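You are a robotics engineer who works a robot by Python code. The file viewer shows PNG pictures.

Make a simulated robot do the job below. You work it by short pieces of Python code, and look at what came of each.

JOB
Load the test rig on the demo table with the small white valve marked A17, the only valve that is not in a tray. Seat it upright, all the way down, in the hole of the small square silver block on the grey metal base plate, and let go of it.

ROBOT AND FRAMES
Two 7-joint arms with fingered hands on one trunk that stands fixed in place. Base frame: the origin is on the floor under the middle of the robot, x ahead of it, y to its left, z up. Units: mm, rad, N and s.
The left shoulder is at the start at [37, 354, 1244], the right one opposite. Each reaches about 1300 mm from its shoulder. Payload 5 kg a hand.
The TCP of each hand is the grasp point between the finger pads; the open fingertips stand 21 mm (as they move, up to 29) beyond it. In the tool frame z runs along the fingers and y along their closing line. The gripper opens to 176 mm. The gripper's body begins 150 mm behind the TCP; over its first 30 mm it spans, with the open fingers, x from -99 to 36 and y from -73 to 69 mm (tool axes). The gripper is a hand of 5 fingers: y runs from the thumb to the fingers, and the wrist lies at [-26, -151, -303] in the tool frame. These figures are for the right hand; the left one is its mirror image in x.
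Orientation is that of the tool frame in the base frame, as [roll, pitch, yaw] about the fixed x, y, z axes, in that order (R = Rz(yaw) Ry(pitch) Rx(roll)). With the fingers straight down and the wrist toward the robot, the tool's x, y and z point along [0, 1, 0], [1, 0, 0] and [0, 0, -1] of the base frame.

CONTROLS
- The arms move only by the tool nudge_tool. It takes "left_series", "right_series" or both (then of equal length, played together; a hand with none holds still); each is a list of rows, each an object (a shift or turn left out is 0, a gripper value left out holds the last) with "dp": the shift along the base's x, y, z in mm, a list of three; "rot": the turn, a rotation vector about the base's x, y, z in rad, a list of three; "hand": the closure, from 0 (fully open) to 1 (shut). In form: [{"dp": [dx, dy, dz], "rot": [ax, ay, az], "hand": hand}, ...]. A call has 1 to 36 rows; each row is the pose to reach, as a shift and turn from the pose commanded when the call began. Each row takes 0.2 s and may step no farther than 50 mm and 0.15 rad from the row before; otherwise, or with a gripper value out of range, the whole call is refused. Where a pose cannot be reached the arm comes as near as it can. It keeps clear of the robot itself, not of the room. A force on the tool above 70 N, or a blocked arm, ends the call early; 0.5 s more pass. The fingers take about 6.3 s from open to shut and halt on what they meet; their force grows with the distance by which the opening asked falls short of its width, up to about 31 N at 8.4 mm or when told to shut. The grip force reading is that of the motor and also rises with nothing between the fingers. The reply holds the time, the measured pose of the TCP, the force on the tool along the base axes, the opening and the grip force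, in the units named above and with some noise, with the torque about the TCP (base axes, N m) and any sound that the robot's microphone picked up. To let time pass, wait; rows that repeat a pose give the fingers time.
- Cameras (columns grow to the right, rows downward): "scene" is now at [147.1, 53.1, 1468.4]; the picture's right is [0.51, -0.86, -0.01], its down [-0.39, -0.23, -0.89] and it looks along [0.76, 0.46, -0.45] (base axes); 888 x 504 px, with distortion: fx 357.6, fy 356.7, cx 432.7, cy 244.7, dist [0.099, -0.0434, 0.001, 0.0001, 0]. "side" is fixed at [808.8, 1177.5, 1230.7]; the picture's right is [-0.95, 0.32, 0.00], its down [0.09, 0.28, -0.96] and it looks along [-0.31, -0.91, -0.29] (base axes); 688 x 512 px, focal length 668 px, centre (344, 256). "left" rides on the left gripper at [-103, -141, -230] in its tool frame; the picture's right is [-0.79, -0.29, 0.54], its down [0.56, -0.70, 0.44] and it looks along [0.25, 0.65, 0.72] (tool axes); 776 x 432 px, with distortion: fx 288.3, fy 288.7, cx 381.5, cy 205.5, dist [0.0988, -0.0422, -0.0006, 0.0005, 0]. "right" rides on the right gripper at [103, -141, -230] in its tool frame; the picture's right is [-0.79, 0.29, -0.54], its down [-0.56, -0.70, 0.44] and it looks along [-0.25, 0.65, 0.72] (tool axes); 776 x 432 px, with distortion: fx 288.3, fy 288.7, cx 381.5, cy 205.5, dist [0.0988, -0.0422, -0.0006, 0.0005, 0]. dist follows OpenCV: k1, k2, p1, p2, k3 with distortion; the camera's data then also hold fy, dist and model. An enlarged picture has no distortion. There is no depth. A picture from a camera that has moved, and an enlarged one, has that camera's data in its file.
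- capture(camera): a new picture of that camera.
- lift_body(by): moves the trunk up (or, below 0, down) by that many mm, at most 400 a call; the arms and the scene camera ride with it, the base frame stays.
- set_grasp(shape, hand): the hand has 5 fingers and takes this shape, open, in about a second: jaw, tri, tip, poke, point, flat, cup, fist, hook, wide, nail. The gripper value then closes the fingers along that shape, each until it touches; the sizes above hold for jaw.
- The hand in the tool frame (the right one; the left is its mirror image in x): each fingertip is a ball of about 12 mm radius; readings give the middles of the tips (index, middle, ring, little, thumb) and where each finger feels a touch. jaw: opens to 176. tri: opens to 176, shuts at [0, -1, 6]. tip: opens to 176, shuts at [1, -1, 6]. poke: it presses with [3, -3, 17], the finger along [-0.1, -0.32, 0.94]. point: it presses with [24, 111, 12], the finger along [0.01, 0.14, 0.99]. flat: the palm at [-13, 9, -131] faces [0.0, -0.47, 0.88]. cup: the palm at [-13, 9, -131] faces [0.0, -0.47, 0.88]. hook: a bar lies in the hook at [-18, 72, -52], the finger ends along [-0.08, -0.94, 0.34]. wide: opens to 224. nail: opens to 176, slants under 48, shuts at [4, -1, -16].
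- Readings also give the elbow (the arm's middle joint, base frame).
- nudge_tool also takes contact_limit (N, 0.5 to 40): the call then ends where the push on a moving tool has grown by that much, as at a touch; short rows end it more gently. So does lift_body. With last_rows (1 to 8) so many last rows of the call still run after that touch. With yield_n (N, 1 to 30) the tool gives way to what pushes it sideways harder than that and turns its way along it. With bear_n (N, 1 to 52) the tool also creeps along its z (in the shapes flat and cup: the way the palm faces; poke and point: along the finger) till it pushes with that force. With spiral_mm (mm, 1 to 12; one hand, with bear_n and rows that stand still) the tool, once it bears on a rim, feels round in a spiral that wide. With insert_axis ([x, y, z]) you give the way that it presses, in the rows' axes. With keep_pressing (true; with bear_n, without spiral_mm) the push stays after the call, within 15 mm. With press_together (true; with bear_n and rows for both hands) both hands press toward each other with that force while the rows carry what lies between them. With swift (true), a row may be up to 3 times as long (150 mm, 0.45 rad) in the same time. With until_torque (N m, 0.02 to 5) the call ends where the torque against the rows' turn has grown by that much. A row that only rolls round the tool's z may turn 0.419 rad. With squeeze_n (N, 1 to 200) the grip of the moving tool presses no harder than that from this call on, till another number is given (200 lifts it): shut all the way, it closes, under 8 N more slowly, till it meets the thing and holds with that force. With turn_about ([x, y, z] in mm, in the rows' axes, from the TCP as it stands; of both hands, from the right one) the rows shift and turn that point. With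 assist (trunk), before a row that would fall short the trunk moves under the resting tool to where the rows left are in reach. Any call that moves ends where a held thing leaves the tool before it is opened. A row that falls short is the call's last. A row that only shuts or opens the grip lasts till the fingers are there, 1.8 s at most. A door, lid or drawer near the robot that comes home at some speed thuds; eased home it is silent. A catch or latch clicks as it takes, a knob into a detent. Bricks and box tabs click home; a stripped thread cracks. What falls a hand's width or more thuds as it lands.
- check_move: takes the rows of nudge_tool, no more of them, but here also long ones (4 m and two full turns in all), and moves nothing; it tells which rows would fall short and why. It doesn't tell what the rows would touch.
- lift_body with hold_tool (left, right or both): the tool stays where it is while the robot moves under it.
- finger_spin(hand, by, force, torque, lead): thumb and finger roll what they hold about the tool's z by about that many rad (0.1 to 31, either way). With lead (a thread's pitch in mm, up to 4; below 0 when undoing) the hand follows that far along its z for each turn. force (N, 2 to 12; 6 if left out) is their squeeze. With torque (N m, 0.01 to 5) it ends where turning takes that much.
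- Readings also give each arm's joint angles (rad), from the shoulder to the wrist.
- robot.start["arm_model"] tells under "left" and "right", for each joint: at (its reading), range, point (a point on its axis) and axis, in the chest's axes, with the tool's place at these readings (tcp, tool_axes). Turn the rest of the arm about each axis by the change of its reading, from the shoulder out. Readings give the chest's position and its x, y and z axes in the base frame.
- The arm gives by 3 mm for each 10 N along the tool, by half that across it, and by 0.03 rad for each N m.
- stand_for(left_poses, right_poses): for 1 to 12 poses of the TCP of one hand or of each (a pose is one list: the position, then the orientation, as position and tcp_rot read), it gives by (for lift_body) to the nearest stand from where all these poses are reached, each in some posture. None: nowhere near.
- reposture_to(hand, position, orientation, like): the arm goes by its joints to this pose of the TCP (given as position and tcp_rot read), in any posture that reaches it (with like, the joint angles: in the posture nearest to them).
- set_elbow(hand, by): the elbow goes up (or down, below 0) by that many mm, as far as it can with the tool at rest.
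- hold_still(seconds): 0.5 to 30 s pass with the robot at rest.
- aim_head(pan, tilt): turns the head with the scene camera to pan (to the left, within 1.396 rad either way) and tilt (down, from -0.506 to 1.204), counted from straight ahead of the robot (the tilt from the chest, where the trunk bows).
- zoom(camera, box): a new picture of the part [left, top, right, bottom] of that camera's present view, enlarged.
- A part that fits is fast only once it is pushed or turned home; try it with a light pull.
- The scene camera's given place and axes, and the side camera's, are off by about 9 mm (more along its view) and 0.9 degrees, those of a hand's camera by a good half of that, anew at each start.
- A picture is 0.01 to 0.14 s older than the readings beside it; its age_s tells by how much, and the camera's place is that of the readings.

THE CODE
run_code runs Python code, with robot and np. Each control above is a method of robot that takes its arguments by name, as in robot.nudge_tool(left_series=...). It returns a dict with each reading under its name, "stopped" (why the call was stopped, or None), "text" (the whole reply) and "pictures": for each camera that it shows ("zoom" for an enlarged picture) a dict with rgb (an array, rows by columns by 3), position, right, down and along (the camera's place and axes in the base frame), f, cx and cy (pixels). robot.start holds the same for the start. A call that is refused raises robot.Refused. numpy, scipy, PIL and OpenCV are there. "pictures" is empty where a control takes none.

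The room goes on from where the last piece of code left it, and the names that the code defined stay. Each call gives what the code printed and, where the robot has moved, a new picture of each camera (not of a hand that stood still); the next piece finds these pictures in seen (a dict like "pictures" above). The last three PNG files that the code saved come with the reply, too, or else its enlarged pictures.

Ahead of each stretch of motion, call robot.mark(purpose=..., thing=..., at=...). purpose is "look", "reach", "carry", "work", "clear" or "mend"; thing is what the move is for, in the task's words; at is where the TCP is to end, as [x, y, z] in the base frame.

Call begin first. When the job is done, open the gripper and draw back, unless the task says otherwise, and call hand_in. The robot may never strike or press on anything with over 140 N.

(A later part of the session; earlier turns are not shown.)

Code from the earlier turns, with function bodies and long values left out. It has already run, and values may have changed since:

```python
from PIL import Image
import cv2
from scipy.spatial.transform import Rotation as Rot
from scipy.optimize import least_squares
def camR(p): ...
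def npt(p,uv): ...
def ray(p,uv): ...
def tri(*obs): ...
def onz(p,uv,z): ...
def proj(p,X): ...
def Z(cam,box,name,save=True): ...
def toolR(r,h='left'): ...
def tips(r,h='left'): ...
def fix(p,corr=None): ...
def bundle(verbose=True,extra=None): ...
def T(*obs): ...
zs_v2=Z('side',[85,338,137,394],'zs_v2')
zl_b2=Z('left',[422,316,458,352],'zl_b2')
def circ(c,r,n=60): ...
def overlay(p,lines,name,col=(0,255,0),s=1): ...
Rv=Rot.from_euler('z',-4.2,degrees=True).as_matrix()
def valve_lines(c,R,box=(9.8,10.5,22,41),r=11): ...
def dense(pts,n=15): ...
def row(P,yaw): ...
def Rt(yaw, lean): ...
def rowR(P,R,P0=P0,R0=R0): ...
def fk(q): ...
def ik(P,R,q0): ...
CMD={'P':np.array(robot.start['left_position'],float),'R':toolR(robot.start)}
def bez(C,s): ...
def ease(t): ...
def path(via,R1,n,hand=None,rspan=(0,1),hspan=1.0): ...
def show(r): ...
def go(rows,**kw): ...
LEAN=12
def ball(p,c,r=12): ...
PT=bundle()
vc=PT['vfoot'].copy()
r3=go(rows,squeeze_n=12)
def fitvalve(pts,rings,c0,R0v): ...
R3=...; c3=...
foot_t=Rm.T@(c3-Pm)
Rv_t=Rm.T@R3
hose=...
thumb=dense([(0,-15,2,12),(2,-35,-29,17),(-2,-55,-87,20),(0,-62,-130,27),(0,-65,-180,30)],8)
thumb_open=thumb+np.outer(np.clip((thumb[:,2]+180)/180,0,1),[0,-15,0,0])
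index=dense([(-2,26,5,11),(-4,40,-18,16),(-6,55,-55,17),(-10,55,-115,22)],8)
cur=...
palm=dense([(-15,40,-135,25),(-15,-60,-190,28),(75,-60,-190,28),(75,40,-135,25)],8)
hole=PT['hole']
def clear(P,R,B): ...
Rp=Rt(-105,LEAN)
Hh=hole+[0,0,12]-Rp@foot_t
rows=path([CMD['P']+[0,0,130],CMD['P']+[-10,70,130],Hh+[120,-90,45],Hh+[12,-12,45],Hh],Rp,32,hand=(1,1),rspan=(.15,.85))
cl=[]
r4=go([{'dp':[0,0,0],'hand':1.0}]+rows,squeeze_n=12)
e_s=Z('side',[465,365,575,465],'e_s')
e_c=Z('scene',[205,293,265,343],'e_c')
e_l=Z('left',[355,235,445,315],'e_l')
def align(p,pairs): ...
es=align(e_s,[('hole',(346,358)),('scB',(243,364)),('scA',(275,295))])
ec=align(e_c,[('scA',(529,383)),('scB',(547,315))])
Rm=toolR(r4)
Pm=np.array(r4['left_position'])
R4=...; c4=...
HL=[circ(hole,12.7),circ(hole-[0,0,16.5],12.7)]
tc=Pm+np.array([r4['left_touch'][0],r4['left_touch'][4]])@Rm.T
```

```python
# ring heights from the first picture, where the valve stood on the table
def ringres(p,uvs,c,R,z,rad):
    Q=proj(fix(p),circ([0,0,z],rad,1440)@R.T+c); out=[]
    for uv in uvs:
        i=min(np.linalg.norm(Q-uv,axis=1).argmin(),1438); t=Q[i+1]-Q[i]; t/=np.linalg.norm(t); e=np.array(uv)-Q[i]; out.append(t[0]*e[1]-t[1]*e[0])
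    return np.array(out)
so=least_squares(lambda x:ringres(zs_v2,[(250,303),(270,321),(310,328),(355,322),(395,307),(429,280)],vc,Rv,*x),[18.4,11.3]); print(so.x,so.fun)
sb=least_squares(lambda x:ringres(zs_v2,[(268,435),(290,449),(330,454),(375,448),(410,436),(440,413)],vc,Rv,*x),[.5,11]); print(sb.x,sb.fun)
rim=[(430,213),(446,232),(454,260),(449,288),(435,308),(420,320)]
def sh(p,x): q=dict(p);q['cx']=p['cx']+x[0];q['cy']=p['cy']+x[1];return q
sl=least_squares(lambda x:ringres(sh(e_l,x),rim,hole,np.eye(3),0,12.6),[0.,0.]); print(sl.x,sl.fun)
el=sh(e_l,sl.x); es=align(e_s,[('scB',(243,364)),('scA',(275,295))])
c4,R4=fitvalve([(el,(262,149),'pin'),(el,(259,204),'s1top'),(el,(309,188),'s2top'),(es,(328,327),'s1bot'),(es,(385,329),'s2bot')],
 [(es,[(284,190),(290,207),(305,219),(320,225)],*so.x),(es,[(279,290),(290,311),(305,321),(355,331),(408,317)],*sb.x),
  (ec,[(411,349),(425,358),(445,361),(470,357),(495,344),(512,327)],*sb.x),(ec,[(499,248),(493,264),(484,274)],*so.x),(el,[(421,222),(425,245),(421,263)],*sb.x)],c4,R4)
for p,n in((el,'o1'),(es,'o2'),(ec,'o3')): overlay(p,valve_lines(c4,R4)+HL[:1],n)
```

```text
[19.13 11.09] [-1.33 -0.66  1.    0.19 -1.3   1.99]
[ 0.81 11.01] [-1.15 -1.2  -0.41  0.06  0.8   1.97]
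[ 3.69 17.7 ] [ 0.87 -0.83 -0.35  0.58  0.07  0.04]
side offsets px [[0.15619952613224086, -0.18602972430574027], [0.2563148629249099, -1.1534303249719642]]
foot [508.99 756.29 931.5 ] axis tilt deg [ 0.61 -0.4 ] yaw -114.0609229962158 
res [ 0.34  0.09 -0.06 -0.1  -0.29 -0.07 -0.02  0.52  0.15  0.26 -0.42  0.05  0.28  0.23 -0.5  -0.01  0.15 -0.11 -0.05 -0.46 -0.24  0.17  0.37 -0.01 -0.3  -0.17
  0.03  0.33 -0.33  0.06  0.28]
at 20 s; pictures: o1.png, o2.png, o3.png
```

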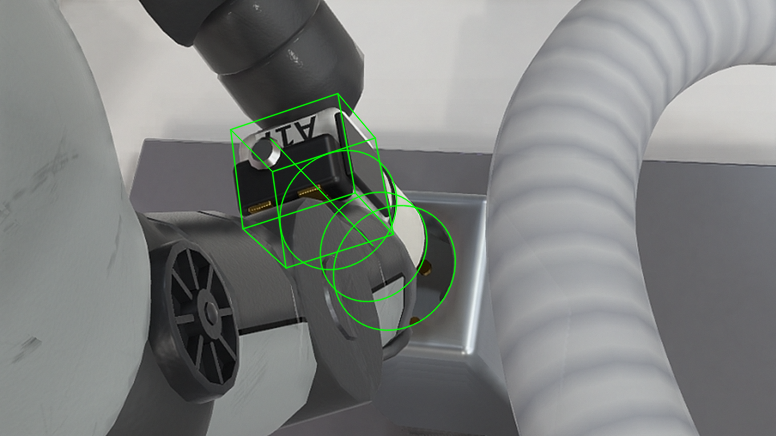

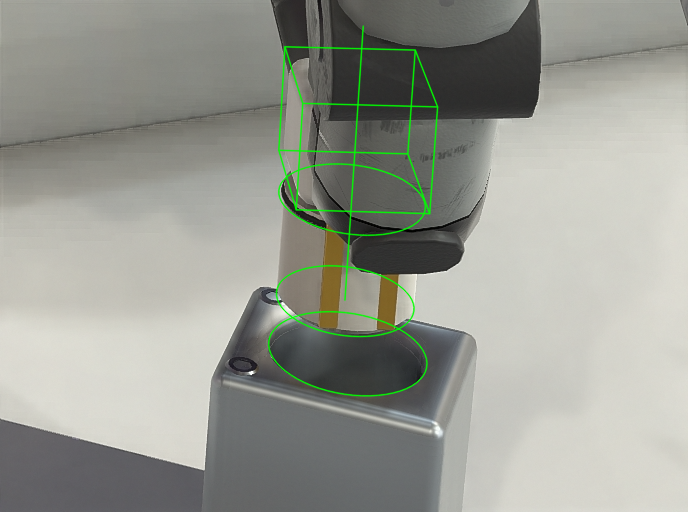

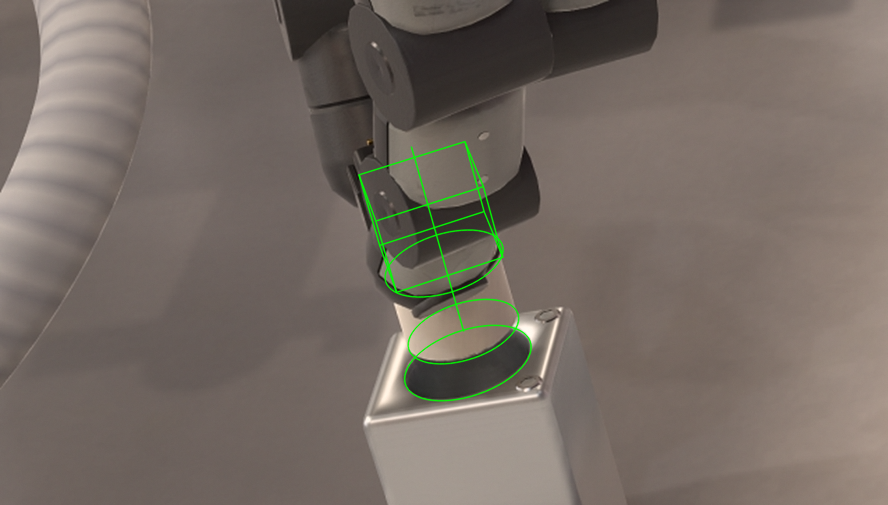

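```python
dxy=np.array([-0.2,1.3])
zs=[1.5,4,7,10,13,16,18.5,21,23,24.5,25.5,26.5,27.3,28.1,28.9]
rows=[{'dp':[*(dxy*min(1,z/4)).tolist(),-z]} for z in zs]
robot.mark(purpose='carry',thing='small white valve marked A17',at=(Pm+[*dxy,-25.6]).round(1).tolist())
r5=go(rows,contact_limit=4)
print(r5['text'].split('\n')[0], [l for l in r5['text'].split('\n') if 'sound' in l or 'hear' in l])
f_s=Z('side',[465,375,575,475],'f_s'); f_c=Z('scene',[205,298,265,348],'f_c'); f_l=Z('left',[355,235,445,315],'f_l')
```

```text
stopped None
clock 23.6
left_position [508.5, 766.4, 943.6]
left_tcp_rot [-3.139, 0.211, -0.261]
left_force [-0.2, 0.2, 0.0]
left_ft_torque [-0.02, 0.02, 0.01]
left_opening 27.4
left_finger_force 12.0
left_shape tip
left_fingertips [[-2.2, 24.7, 4.3], [14.9, -4.4, -103.1], [43.7, -8.1, -114.2], [64.9, -8.5, -124.4], [3.7, -16.2, 2.1]]
left_touch [[-0.2, 15.8, 4.7], None, None, None, [2.5, -4.0, 4.1]]
left_joint angles [-0.808, 1.806, 0.693, 1.381, 2.321, -1.766, -1.796]
left_elbow [160.2, 835.0, 1311.0]
left joints allow a turn about the tool's z of [1.396, -4.538]
chest position [34.2, -0.7, 1244.7]
cmd [509.56 764.13 944.04]
clock: 23.6 []
at 24 s; pictures: scene, left, side, f_s.png, f_c.png, f_l.png
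```

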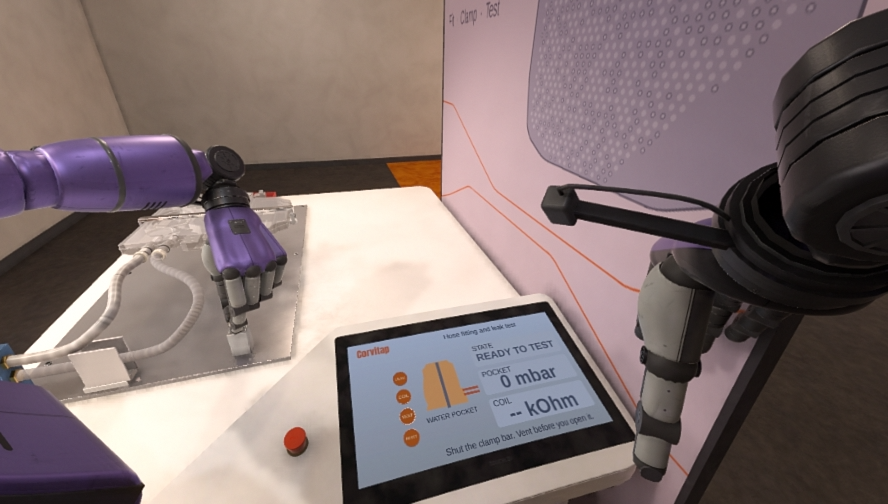

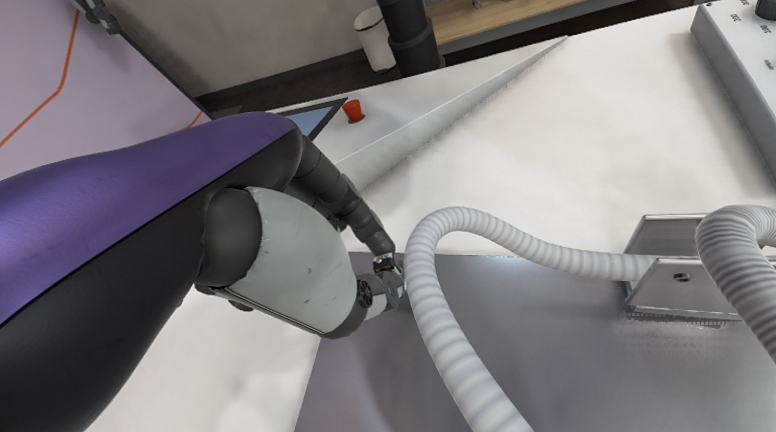

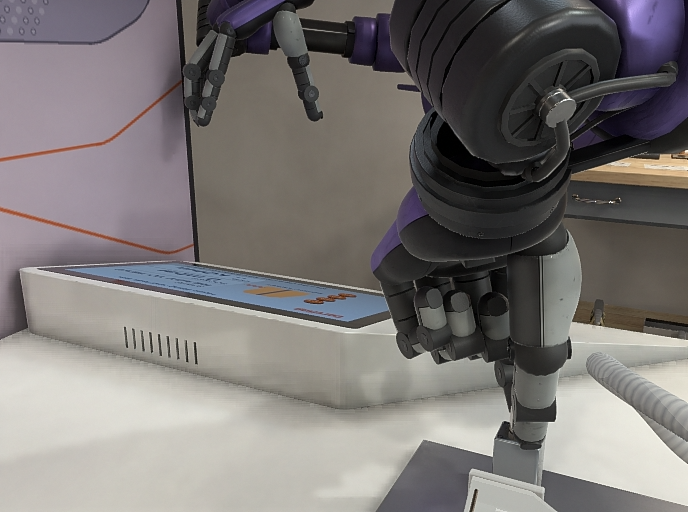

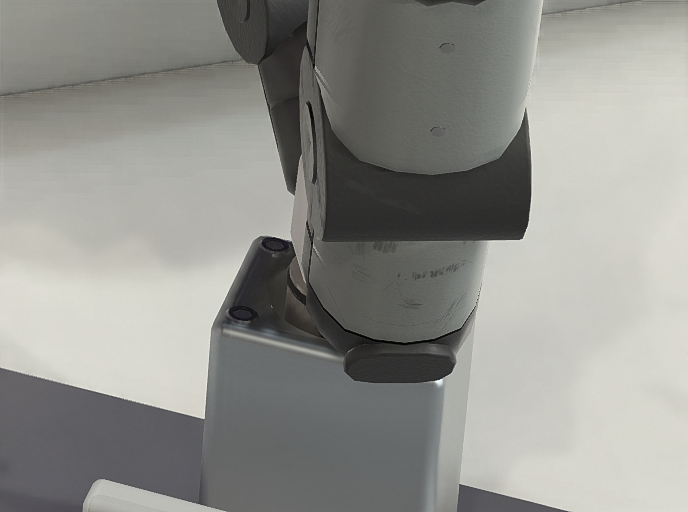

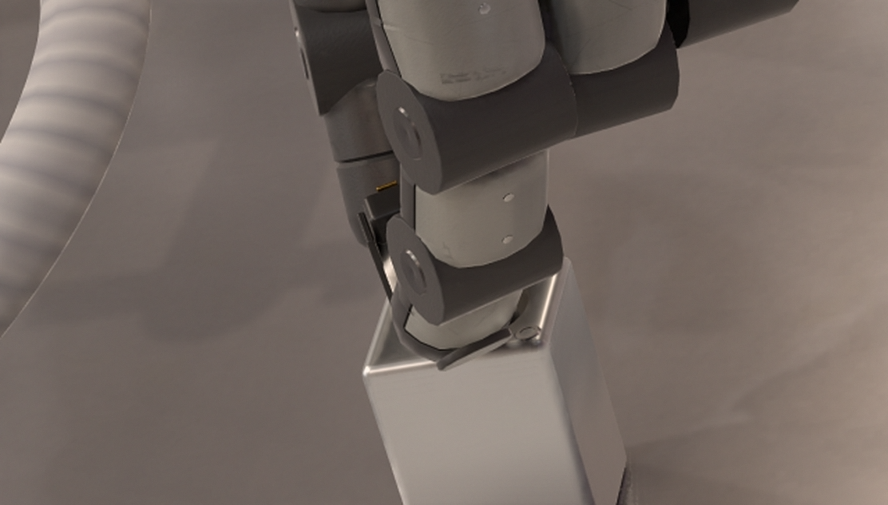

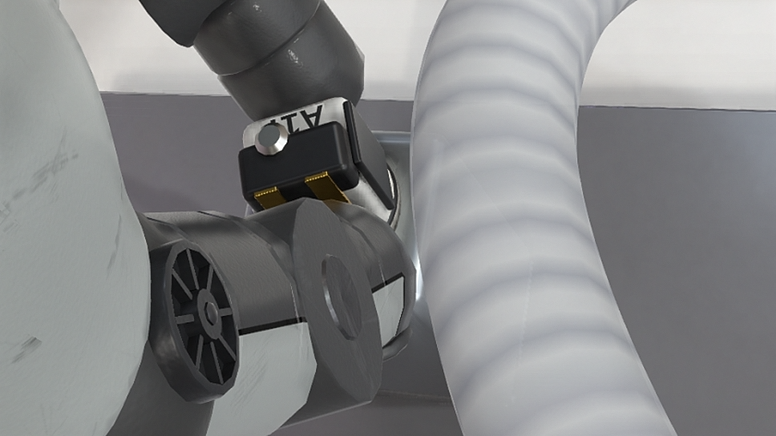

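```python
g_s=Z('side',[490,400,545,450],'g_s'); g_l=Z('left',[368,243,428,293],'g_l'); g_c=Z('scene',[218,310,252,340],'g_c')
Pm5=np.array(r5['left_position']);Rm5=toolR(r5)
foot4=Rm.T@(c4-Pm); R4t=Rm.T@R4
c5p=Pm5+Rm5@foot4; print('foot if rigid',c5p)
fl=sh(f_l,sl.x); fs=align(f_s,[('scB',(241,313)),('scA',(273,244))]); fc_=align(f_c,[('scA',(528,332))])
c5,R5=fitvalve([(fl,(270,135),'pin'),(fl,(265,191),'s1top'),(fl,(316,176),'s2top'),(fc_,(387,186),'s2top')],
 [(fs,[(289,281),(294,292),(304,301)],*so.x),(fl,[(391,177),(395,198),(391,220)],*so.x)],c5p,R4)
```

```text
foot if rigid [507.67 758.39 904.  ]
side offsets px [[-1.8438004738677591, 0.013970275694191514], [-1.74368513707509, -0.9534303249720324]]
scene offsets px [[0.7265163405188559, -0.016915567327373537]]
foot [508.06 758.79 906.14] axis tilt deg [-2.94 -1.69] yaw -114.01726743986707 
res [ 0.17  0.38 -0.11 -0.09 -0.25 -0.1  -0.08  0.16 -0.14  0.11  0.17  0.06 -0.08 -0.02]
at 24 s; pictures: g_s.png, g_l.png, g_c.png
```

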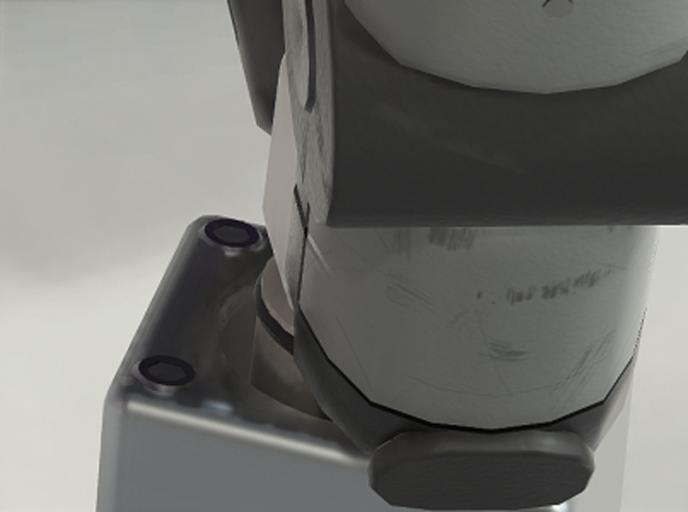

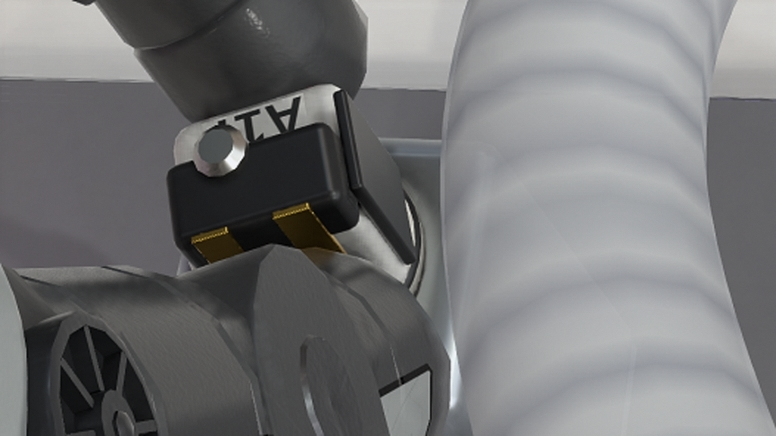

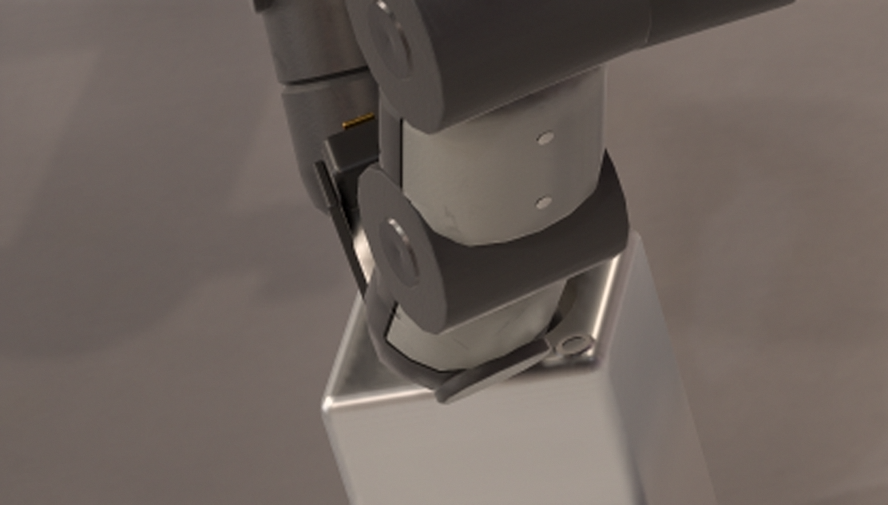

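```python
im=zl_b2['rgb'][90:360,240:510].astype(float); im=np.clip((im-50)*2.6,0,255).astype(np.uint8)
im=cv2.resize(im,None,fx=3,fy=3,interpolation=cv2.INTER_CUBIC); im2=im.copy()
for dz,col in((0,(0,255,0)),(16.5,(255,0,0)),(20,(0,128,255))):
    Q=(proj(fix(zl_b2),circ(hole-[0,0,dz],12.7,200))-[240,90])*3
    cv2.polylines(im2,[np.round(Q*16).astype(np.int32)],False,col,1,cv2.LINE_AA,4)
Image.fromarray(np.hstack([im,im2])).save('o1.png')
for a in[(377,221),(460,258)]:
    for b in[(423,267),(413,324)]: print(a,b,T((zl_b2,a),(el,b)))
```

```text
(377, 221) (423, 267) (array([506.85, 758.32, 917.48]), array([2.76, 2.76]))
(377, 221) (413, 324) (array([513.09, 761.78, 905.88]), array([0.12, 0.12]))
(460, 258) (423, 267) (array([504.64, 753.46, 906.12]), array([0., 0.]))
(460, 258) (413, 324) (array([511.01, 756.94, 894.02]), array([3.07, 3.07]))
at 24 s; pictures: o1.png
```

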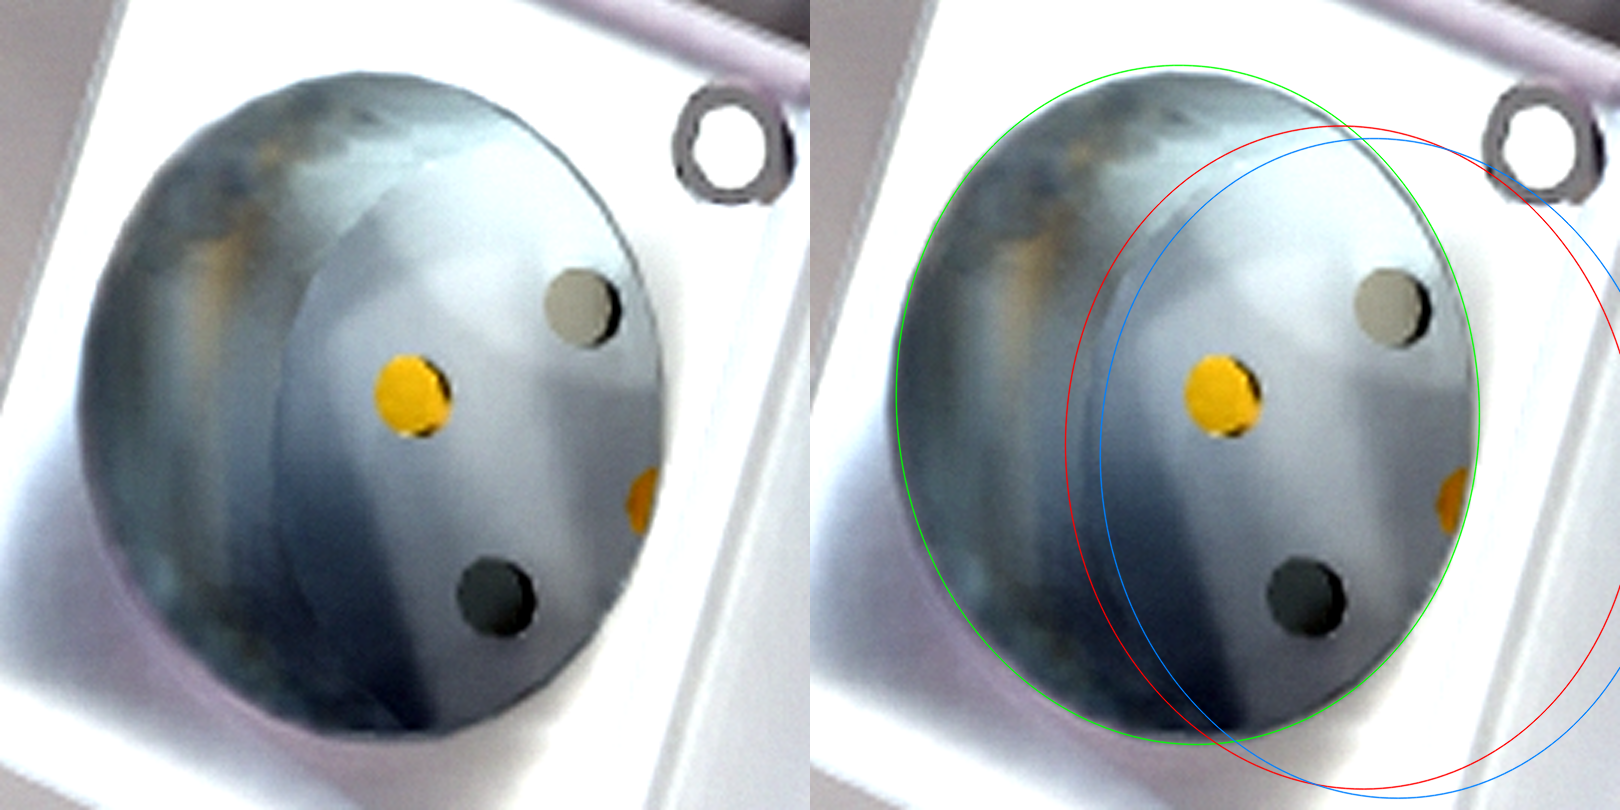

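```python
d=np.array([1.8,-0.4,-2.2])
robot.mark(purpose='work',thing='small white valve marked A17',at=(Pm5+d).round(1).tolist())
r6=go([{'dp':(d*s).tolist()} for s in(.25,.5,.75,1)],contact_limit=5)
h_s=Z('side',[490,400,545,450],'h_s'); h_l=Z('left',[368,243,428,293],'h_l'); h_c=Z('scene',[218,310,252,340],'h_c')
```

```text
stopped None
clock 24.6
left_position [510.1, 765.1, 942.3]
left_tcp_rot [-3.139, 0.211, -0.261]
left_force [0.0, -0.4, 2.7]
left_ft_torque [-0.04, 0.03, 0.0]
left_opening 27.4
left_finger_force 11.7
left_shape tip
left_fingertips [[-2.2, 24.7, 4.3], [14.9, -4.4, -103.1], [43.7, -8.1, -114.2], [64.9, -8.5, -124.4], [3.7, -16.2, 2.1]]
left_touch [[-1.5, 15.2, 5.3], None, None, None, [2.0, -3.5, 3.8]]
left_joint angles [-0.812, 1.81, 0.693, 1.379, 2.325, -1.763, -1.798]
left_elbow [164.2, 837.0, 1311.0]
left joints allow a turn about the tool's z of [1.396, -4.538]
chest position [34.3, -1.0, 1244.7]
cmd [511.36 763.73 941.84]
at 25 s; pictures: scene, side, h_s.png, h_l.png, h_c.png
```

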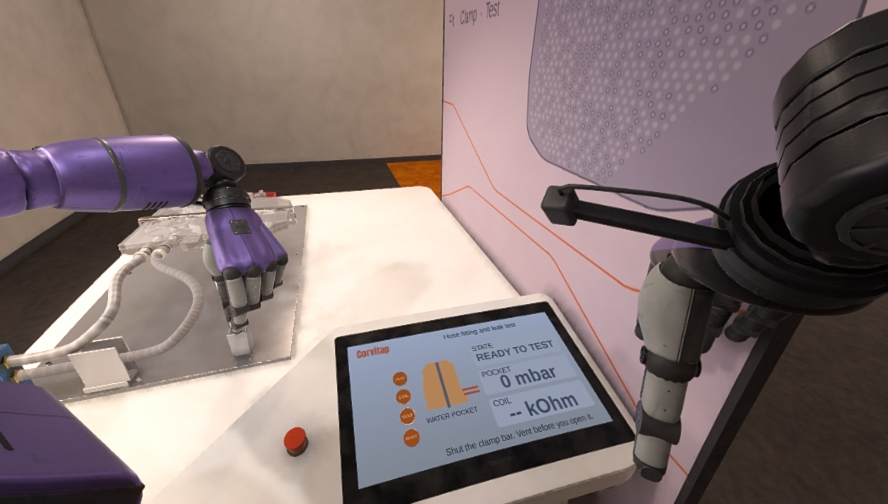

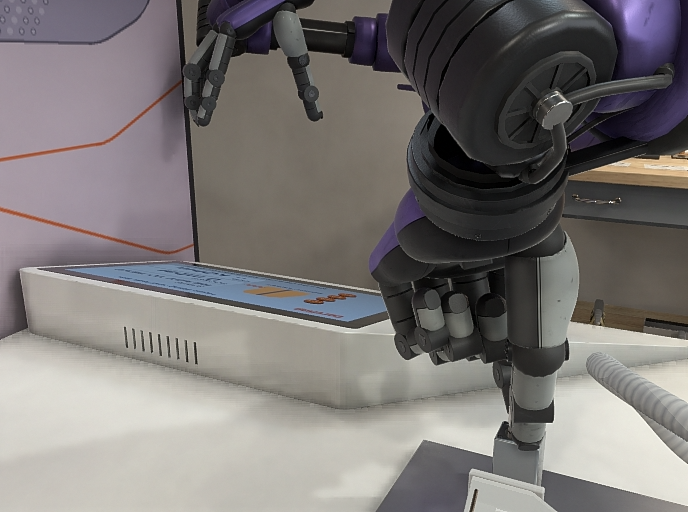

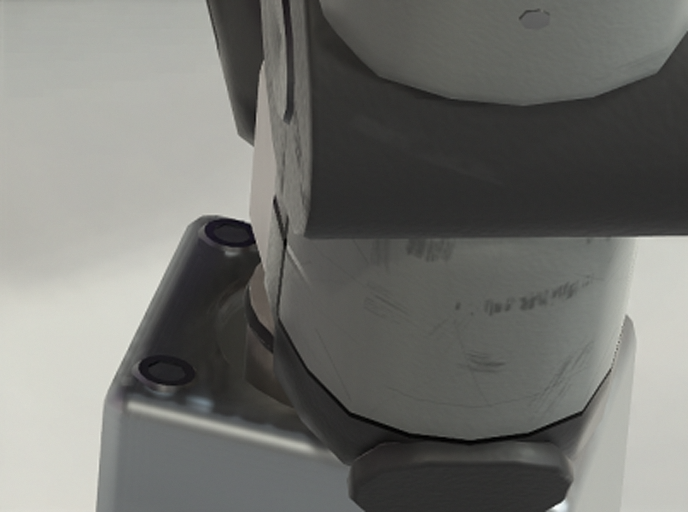

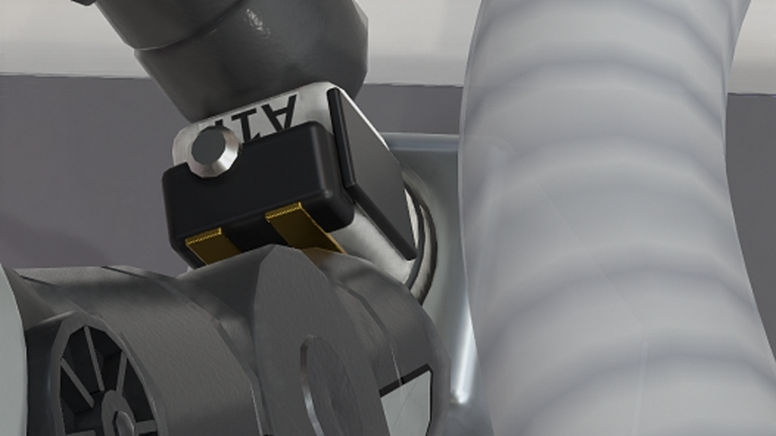

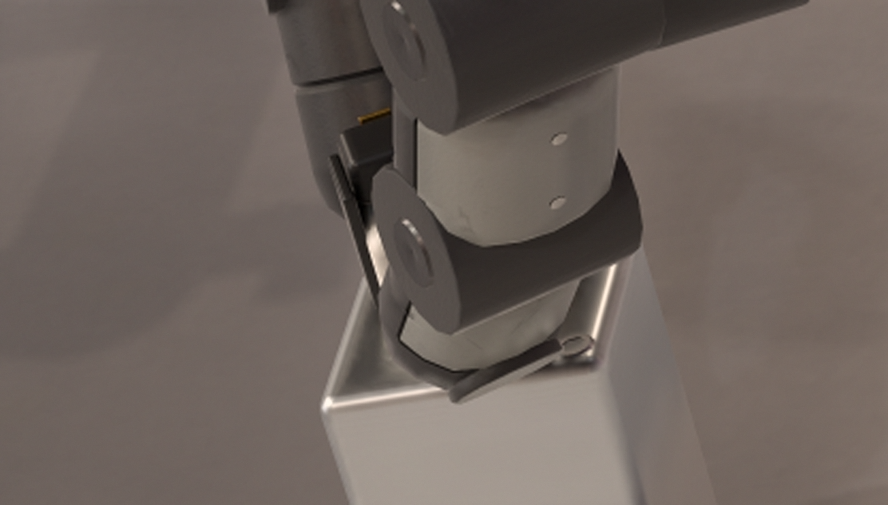

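```python
E=CMD['P']+[55,-45,150]
robot.mark(purpose='clear',thing='small white valve marked A17',at=E.round(1).tolist())
r7=go([{'dp':[0,0,0],'hand':.76}])
ft=np.array(r7['left_fingertips'])
free=ft[0,1]>28.5 and ft[4,1]<-22 and not any(r7.get('left_touch') or [])
print('free',free)
if free:
    rows=path([CMD['P']+[0,-2,50],CMD['P']+[2,-6,100],E],CMD['R'],14)
    print(min(clear(CMD['P']+d['dp'],CMD['R'],thumb_open) for d in rows))
    r8=go(rows)
i_s=Z('side',[475,385,565,465],'i_s'); i_c=Z('scene',[212,305,262,350],'i_c')
```

```text
stopped None
clock 26.1
left_position [510.5, 765.2, 941.5]
left_tcp_rot [-3.139, 0.211, -0.261]
left_force [-0.5, 0.4, -0.6]
left_mean force [0.13, 0.07, 0.67]
left_ft_torque [0.01, -0.01, 0.02]
left_opening 41.8
left_finger_force 0.1
left_shape tip
left_fingertips [[-1.2, 34.4, 7.1], [15.6, -8.3, -84.6], [42.5, -11.4, -99.4], [63.9, -13.6, -112.4], [0.5, -34.0, 5.1]]
left_joint angles [-0.813, 1.81, 0.691, 1.381, 2.323, -1.759, -1.798]
left_elbow [164.2, 837.0, 1311.0]
left joints allow a turn about the tool's z of [1.396, -4.538]
chest position [34.2, -0.8, 1244.7]
cmd [511.36 763.73 941.84]
free True
20.884461888203603
stopped None
clock 29.4
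left_position [566.8, 722.0, 1090.3]
left_tcp_rot [-3.139, 0.213, -0.261]
left_force [-0.1, 0.4, -1.0]
left_ft_torque [0.0, -0.02, -0.02]
left_opening 47.6
left_finger_force 0.1
left_shape tip
left_fingertips [[-7.3, 32.3, 6.9], [21.1, -6.0, -80.9], [43.8, -12.1, -95.7], [62.9, -15.3, -107.8], [0.5, -34.0, 5.1]]
left_joint angles [-0.719, 1.976, 0.745, 1.279, 2.461, -1.89, -1.677]
left_elbow [212.8, 803.3, 1381.8]
left joints allow a turn about the tool's z of [1.047, -4.887]
chest position [34.3, -0.8, 1244.7]
cmd [ 566.36  718.73 1091.84]
at 29 s; pictures: scene, left, side, i_s.png, i_c.png
```

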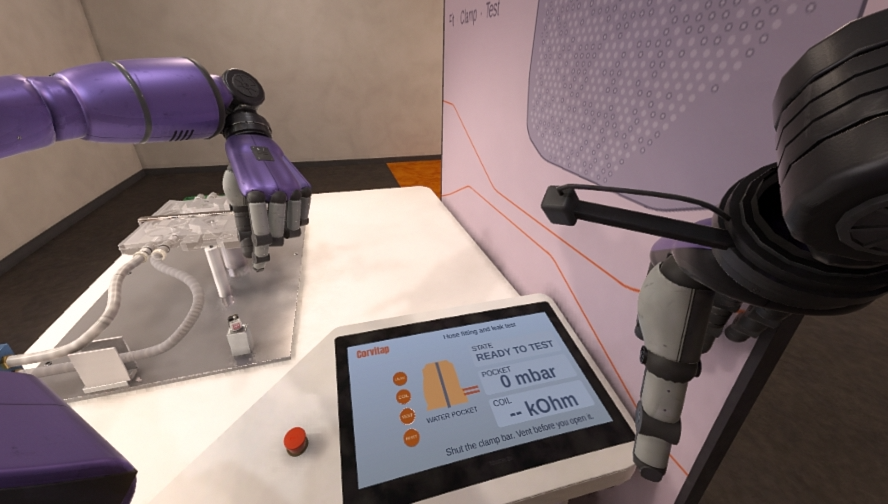

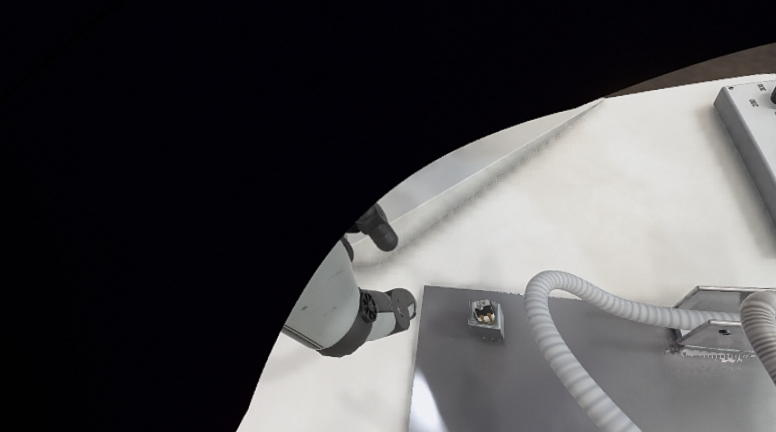

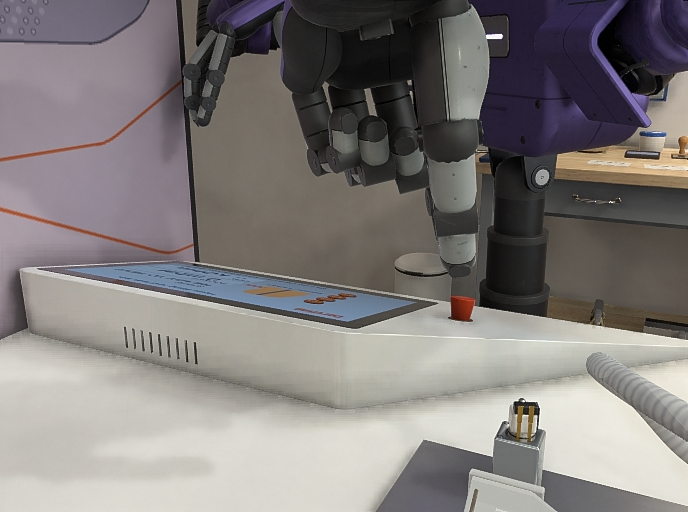

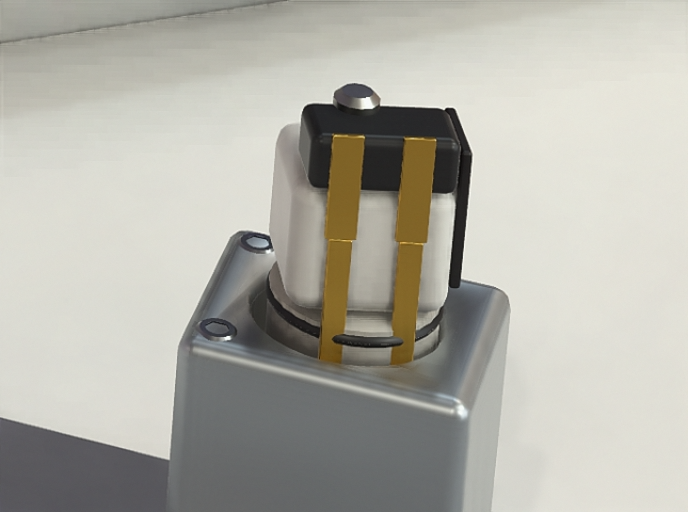

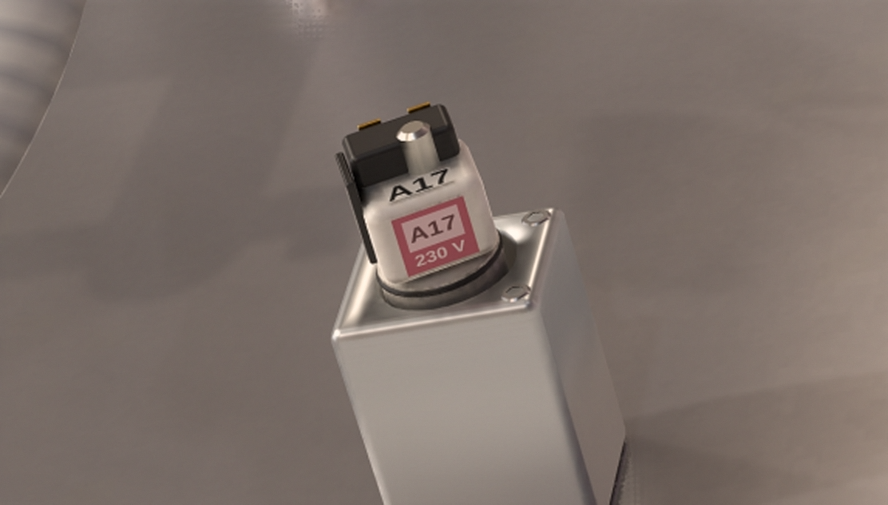

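```python
is_=align(i_s,[('scB',(217,328)),('scA',(257,241))]); ic=align(i_c,[('scA',(516,292)),('scB',(536,216))])
c9,R9=fitvalve([(is_,(357,91),'pin'),(ic,(413,128),'pin'),(is_,(348,137),'s1top'),(is_,(420,140),'s2top'),(ic,(419,106),'s1top'),(ic,(369,124),'s2top')],
 [(is_,[(269,285),(280,310),(305,327),(365,341),(425,331),(442,313)],*so.x),(ic,[(381,283),(400,294),(430,293),(465,280),(490,262),(501,242)],*so.x)],c5,R5)
print('depth below rim',hole[2]-c9[2],'off axis',c9[:2]-hole[:2])
j_l=Z('left',[455,288,520,345],'j_l')
print(r8['text'])
```

```text
side offsets px [[-0.547296810869284, 0.7222331332064869], [-0.4228523419664043, -1.2355253692261385]]
scene offsets px [[1.765274770446922, 1.1466635378859564], [1.5360165568908997, -0.037127703841633775]]
foot [507.58 758.23 906.21] axis tilt deg [ 1.03 -0.11] yaw -113.35323923148918 
res [ 0.12  0.61 -0.05  0.23  0.17 -0.04  0.04 -0.27 -0.09 -0.14  0.07 -0.57  0.04  0.14  0.12 -0.02  0.08  0.1  -0.06  0.22  0.03 -0.37 -0.41  0.07]
depth below rim 16.15891630411022 off axis [-1.06  0.6 ]
clock: 29.4
left_position: [566.8, 722.0, 1090.3]
left_tcp_rot: [-3.139, 0.213, -0.261]
left_force: [-0.1, 0.4, -1.0]
left_ft_torque: [0.0, -0.02, -0.02]
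left_opening: 47.6
left_finger_force: 0.1
left_shape: tip
left_fingertips: [[-7.3, 32.3, 6.9], [21.1, -6.0, -80.9], [43.8, -12.1, -95.7], [62.9, -15.3, -107.8], [0.5, -34.0, 5.1]]
left_joint angles: [-0.719, 1.976, 0.745, 1.279, 2.461, -1.89, -1.677]
left_elbow: [212.8, 803.3, 1381.8]
right_position: [561.5, -1.1, 1127.8]
right_tcp_rot: [3.141, 0.0, 1.57]
right_force: [0.2, 0.1, -0.2]
right_ft_torque: [-0.01, 0.0, 0.03]
right_opening: 175.6
right_finger_force: 0.2
right_shape: jaw
right_fingertips: [[10.7, 100.6, 6.0], [-18.2, 99.8, 7.3], [-47.3, 100.6, 0.7], [-74.9, 98.0, -32.1], [0.3, -100.1, 3.1]]
right_joint angles: [1.719, 0.255, -1.19, 2.161, 1.182, -2.033, 1.703]
right_elbow: [523.6, -448.5, 1297.4]
left joints allow a turn about the tool's z of: [1.047, -4.887]
trunk travel left (down, up): [-403.0, 398.0]
chest position: [34.3, -0.8, 1244.7]
chest axes: [[0.9966, 0.0, -0.0826], [0.0, 1.0, -0.0002], [0.0826, 0.0002, 0.9966]]
head pan, tilt: [0.538, 0.459]
at 29 s; pictures: j_l.png
```

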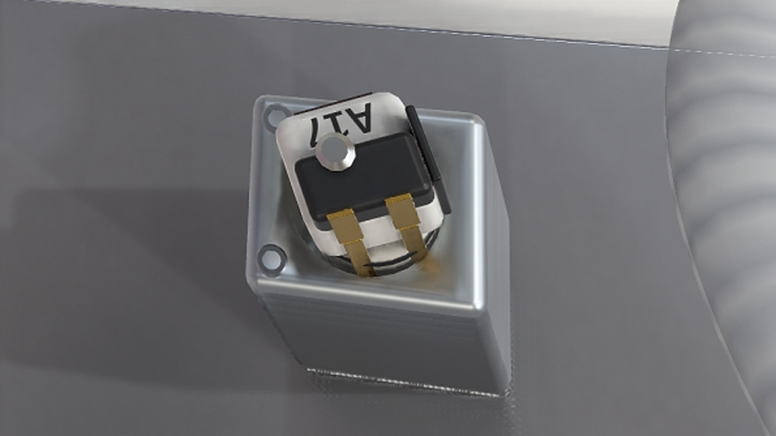

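```python
cv=lambda L:[(240+u/3,90+v/3) for u,v in L]
rimp=cv([(80,400),(110,255),(200,130),(370,72),(520,120),(620,240),(664,420),(635,560),(540,690),(380,741),(220,690),(115,555)])
flo=cv([(275,450),(280,380),(305,290),(350,215),(420,165),(490,145),(285,580),(330,660),(400,720)])
I=np.eye(3)
s=least_squares(lambda x:np.r_[ringres(zl_b2,rimp,hole+[x[0],x[1],0],I,0,x[2]),ringres(zl_b2,flo,hole+[x[0],x[1],0],I,-x[3],x[2])],[0,0,12.6,18]); print(s.x,s.fun)
def crop(p,b,k):
    im=p['rgb'][b[1]:b[3],b[0]:b[2]].astype(float); im=np.clip((im-70)*2,0,255).astype(np.uint8); return cv2.resize(im,None,fx=k,fy=k,interpolation=cv2.INTER_CUBIC)
a=crop(zs_v2,(240,380,460,490),4); b=a.copy()
for z,rad,col in((0.8,11,(0,255,0)),(-1,10,(255,0,0))):
    Q=(proj(fix(zs_v2),circ(vc+[0,0,z],rad,200))-[240,380])*4; cv2.polylines(b,[np.round(Q*16).astype(np.int32)],False,col,1,cv2.LINE_AA,4)
Image.fromarray(np.vstack([a,b,crop(e_s,(240,270,460,380),4)])).save('o1.png')
```

```text
[ 0.03  0.2  12.62 18.19] [ 1.05  0.02 -0.17 -1.16  0.1  -0.22  0.57  0.3   0.86 -0.73  0.74  0.53 -1.9  -1.31  0.43  2.25  0.77 -1.4   2.16  0.69 -3.37]
at 29 s; pictures: o1.png
```

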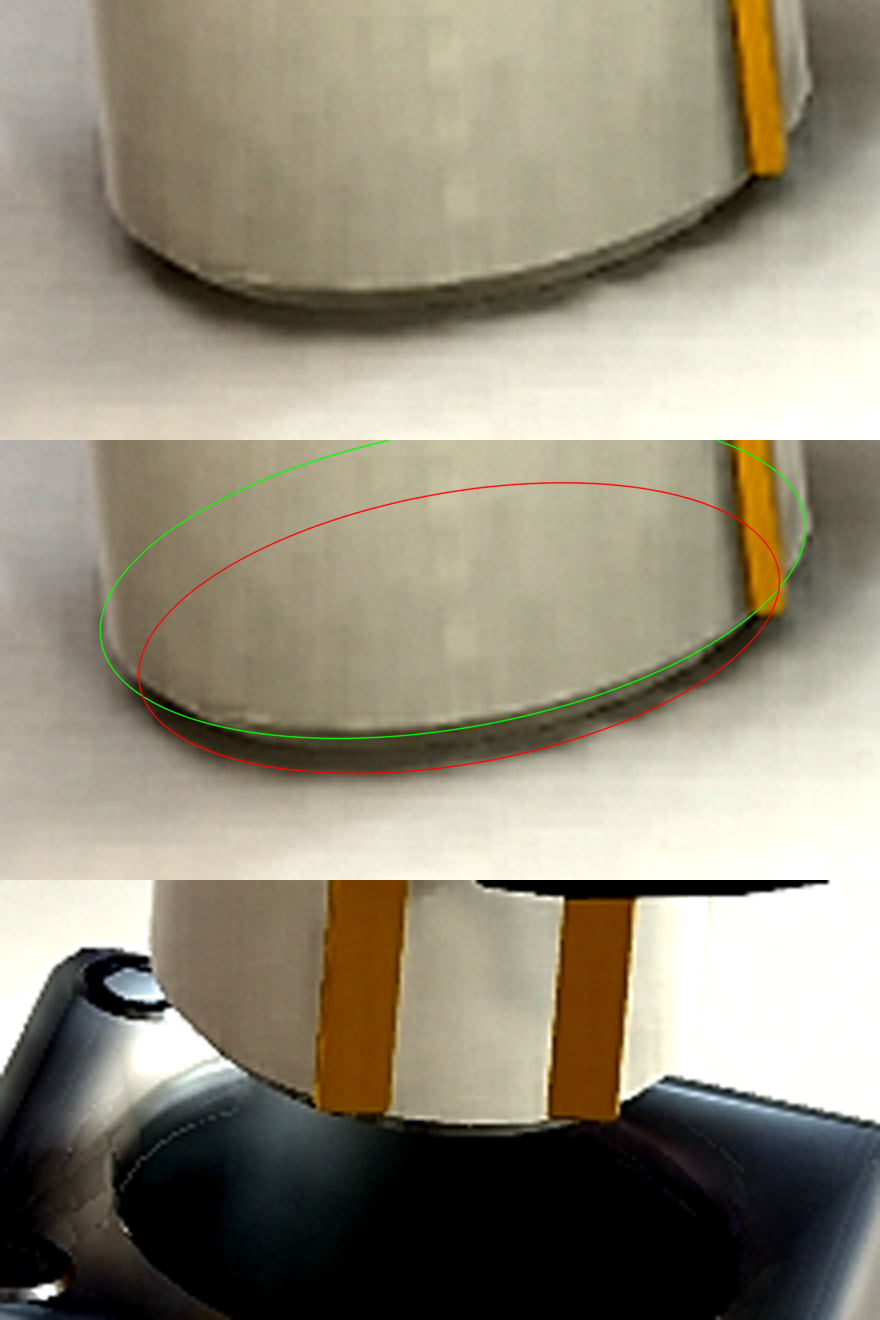

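Request:
hand_in()

```text
Handed in.
```

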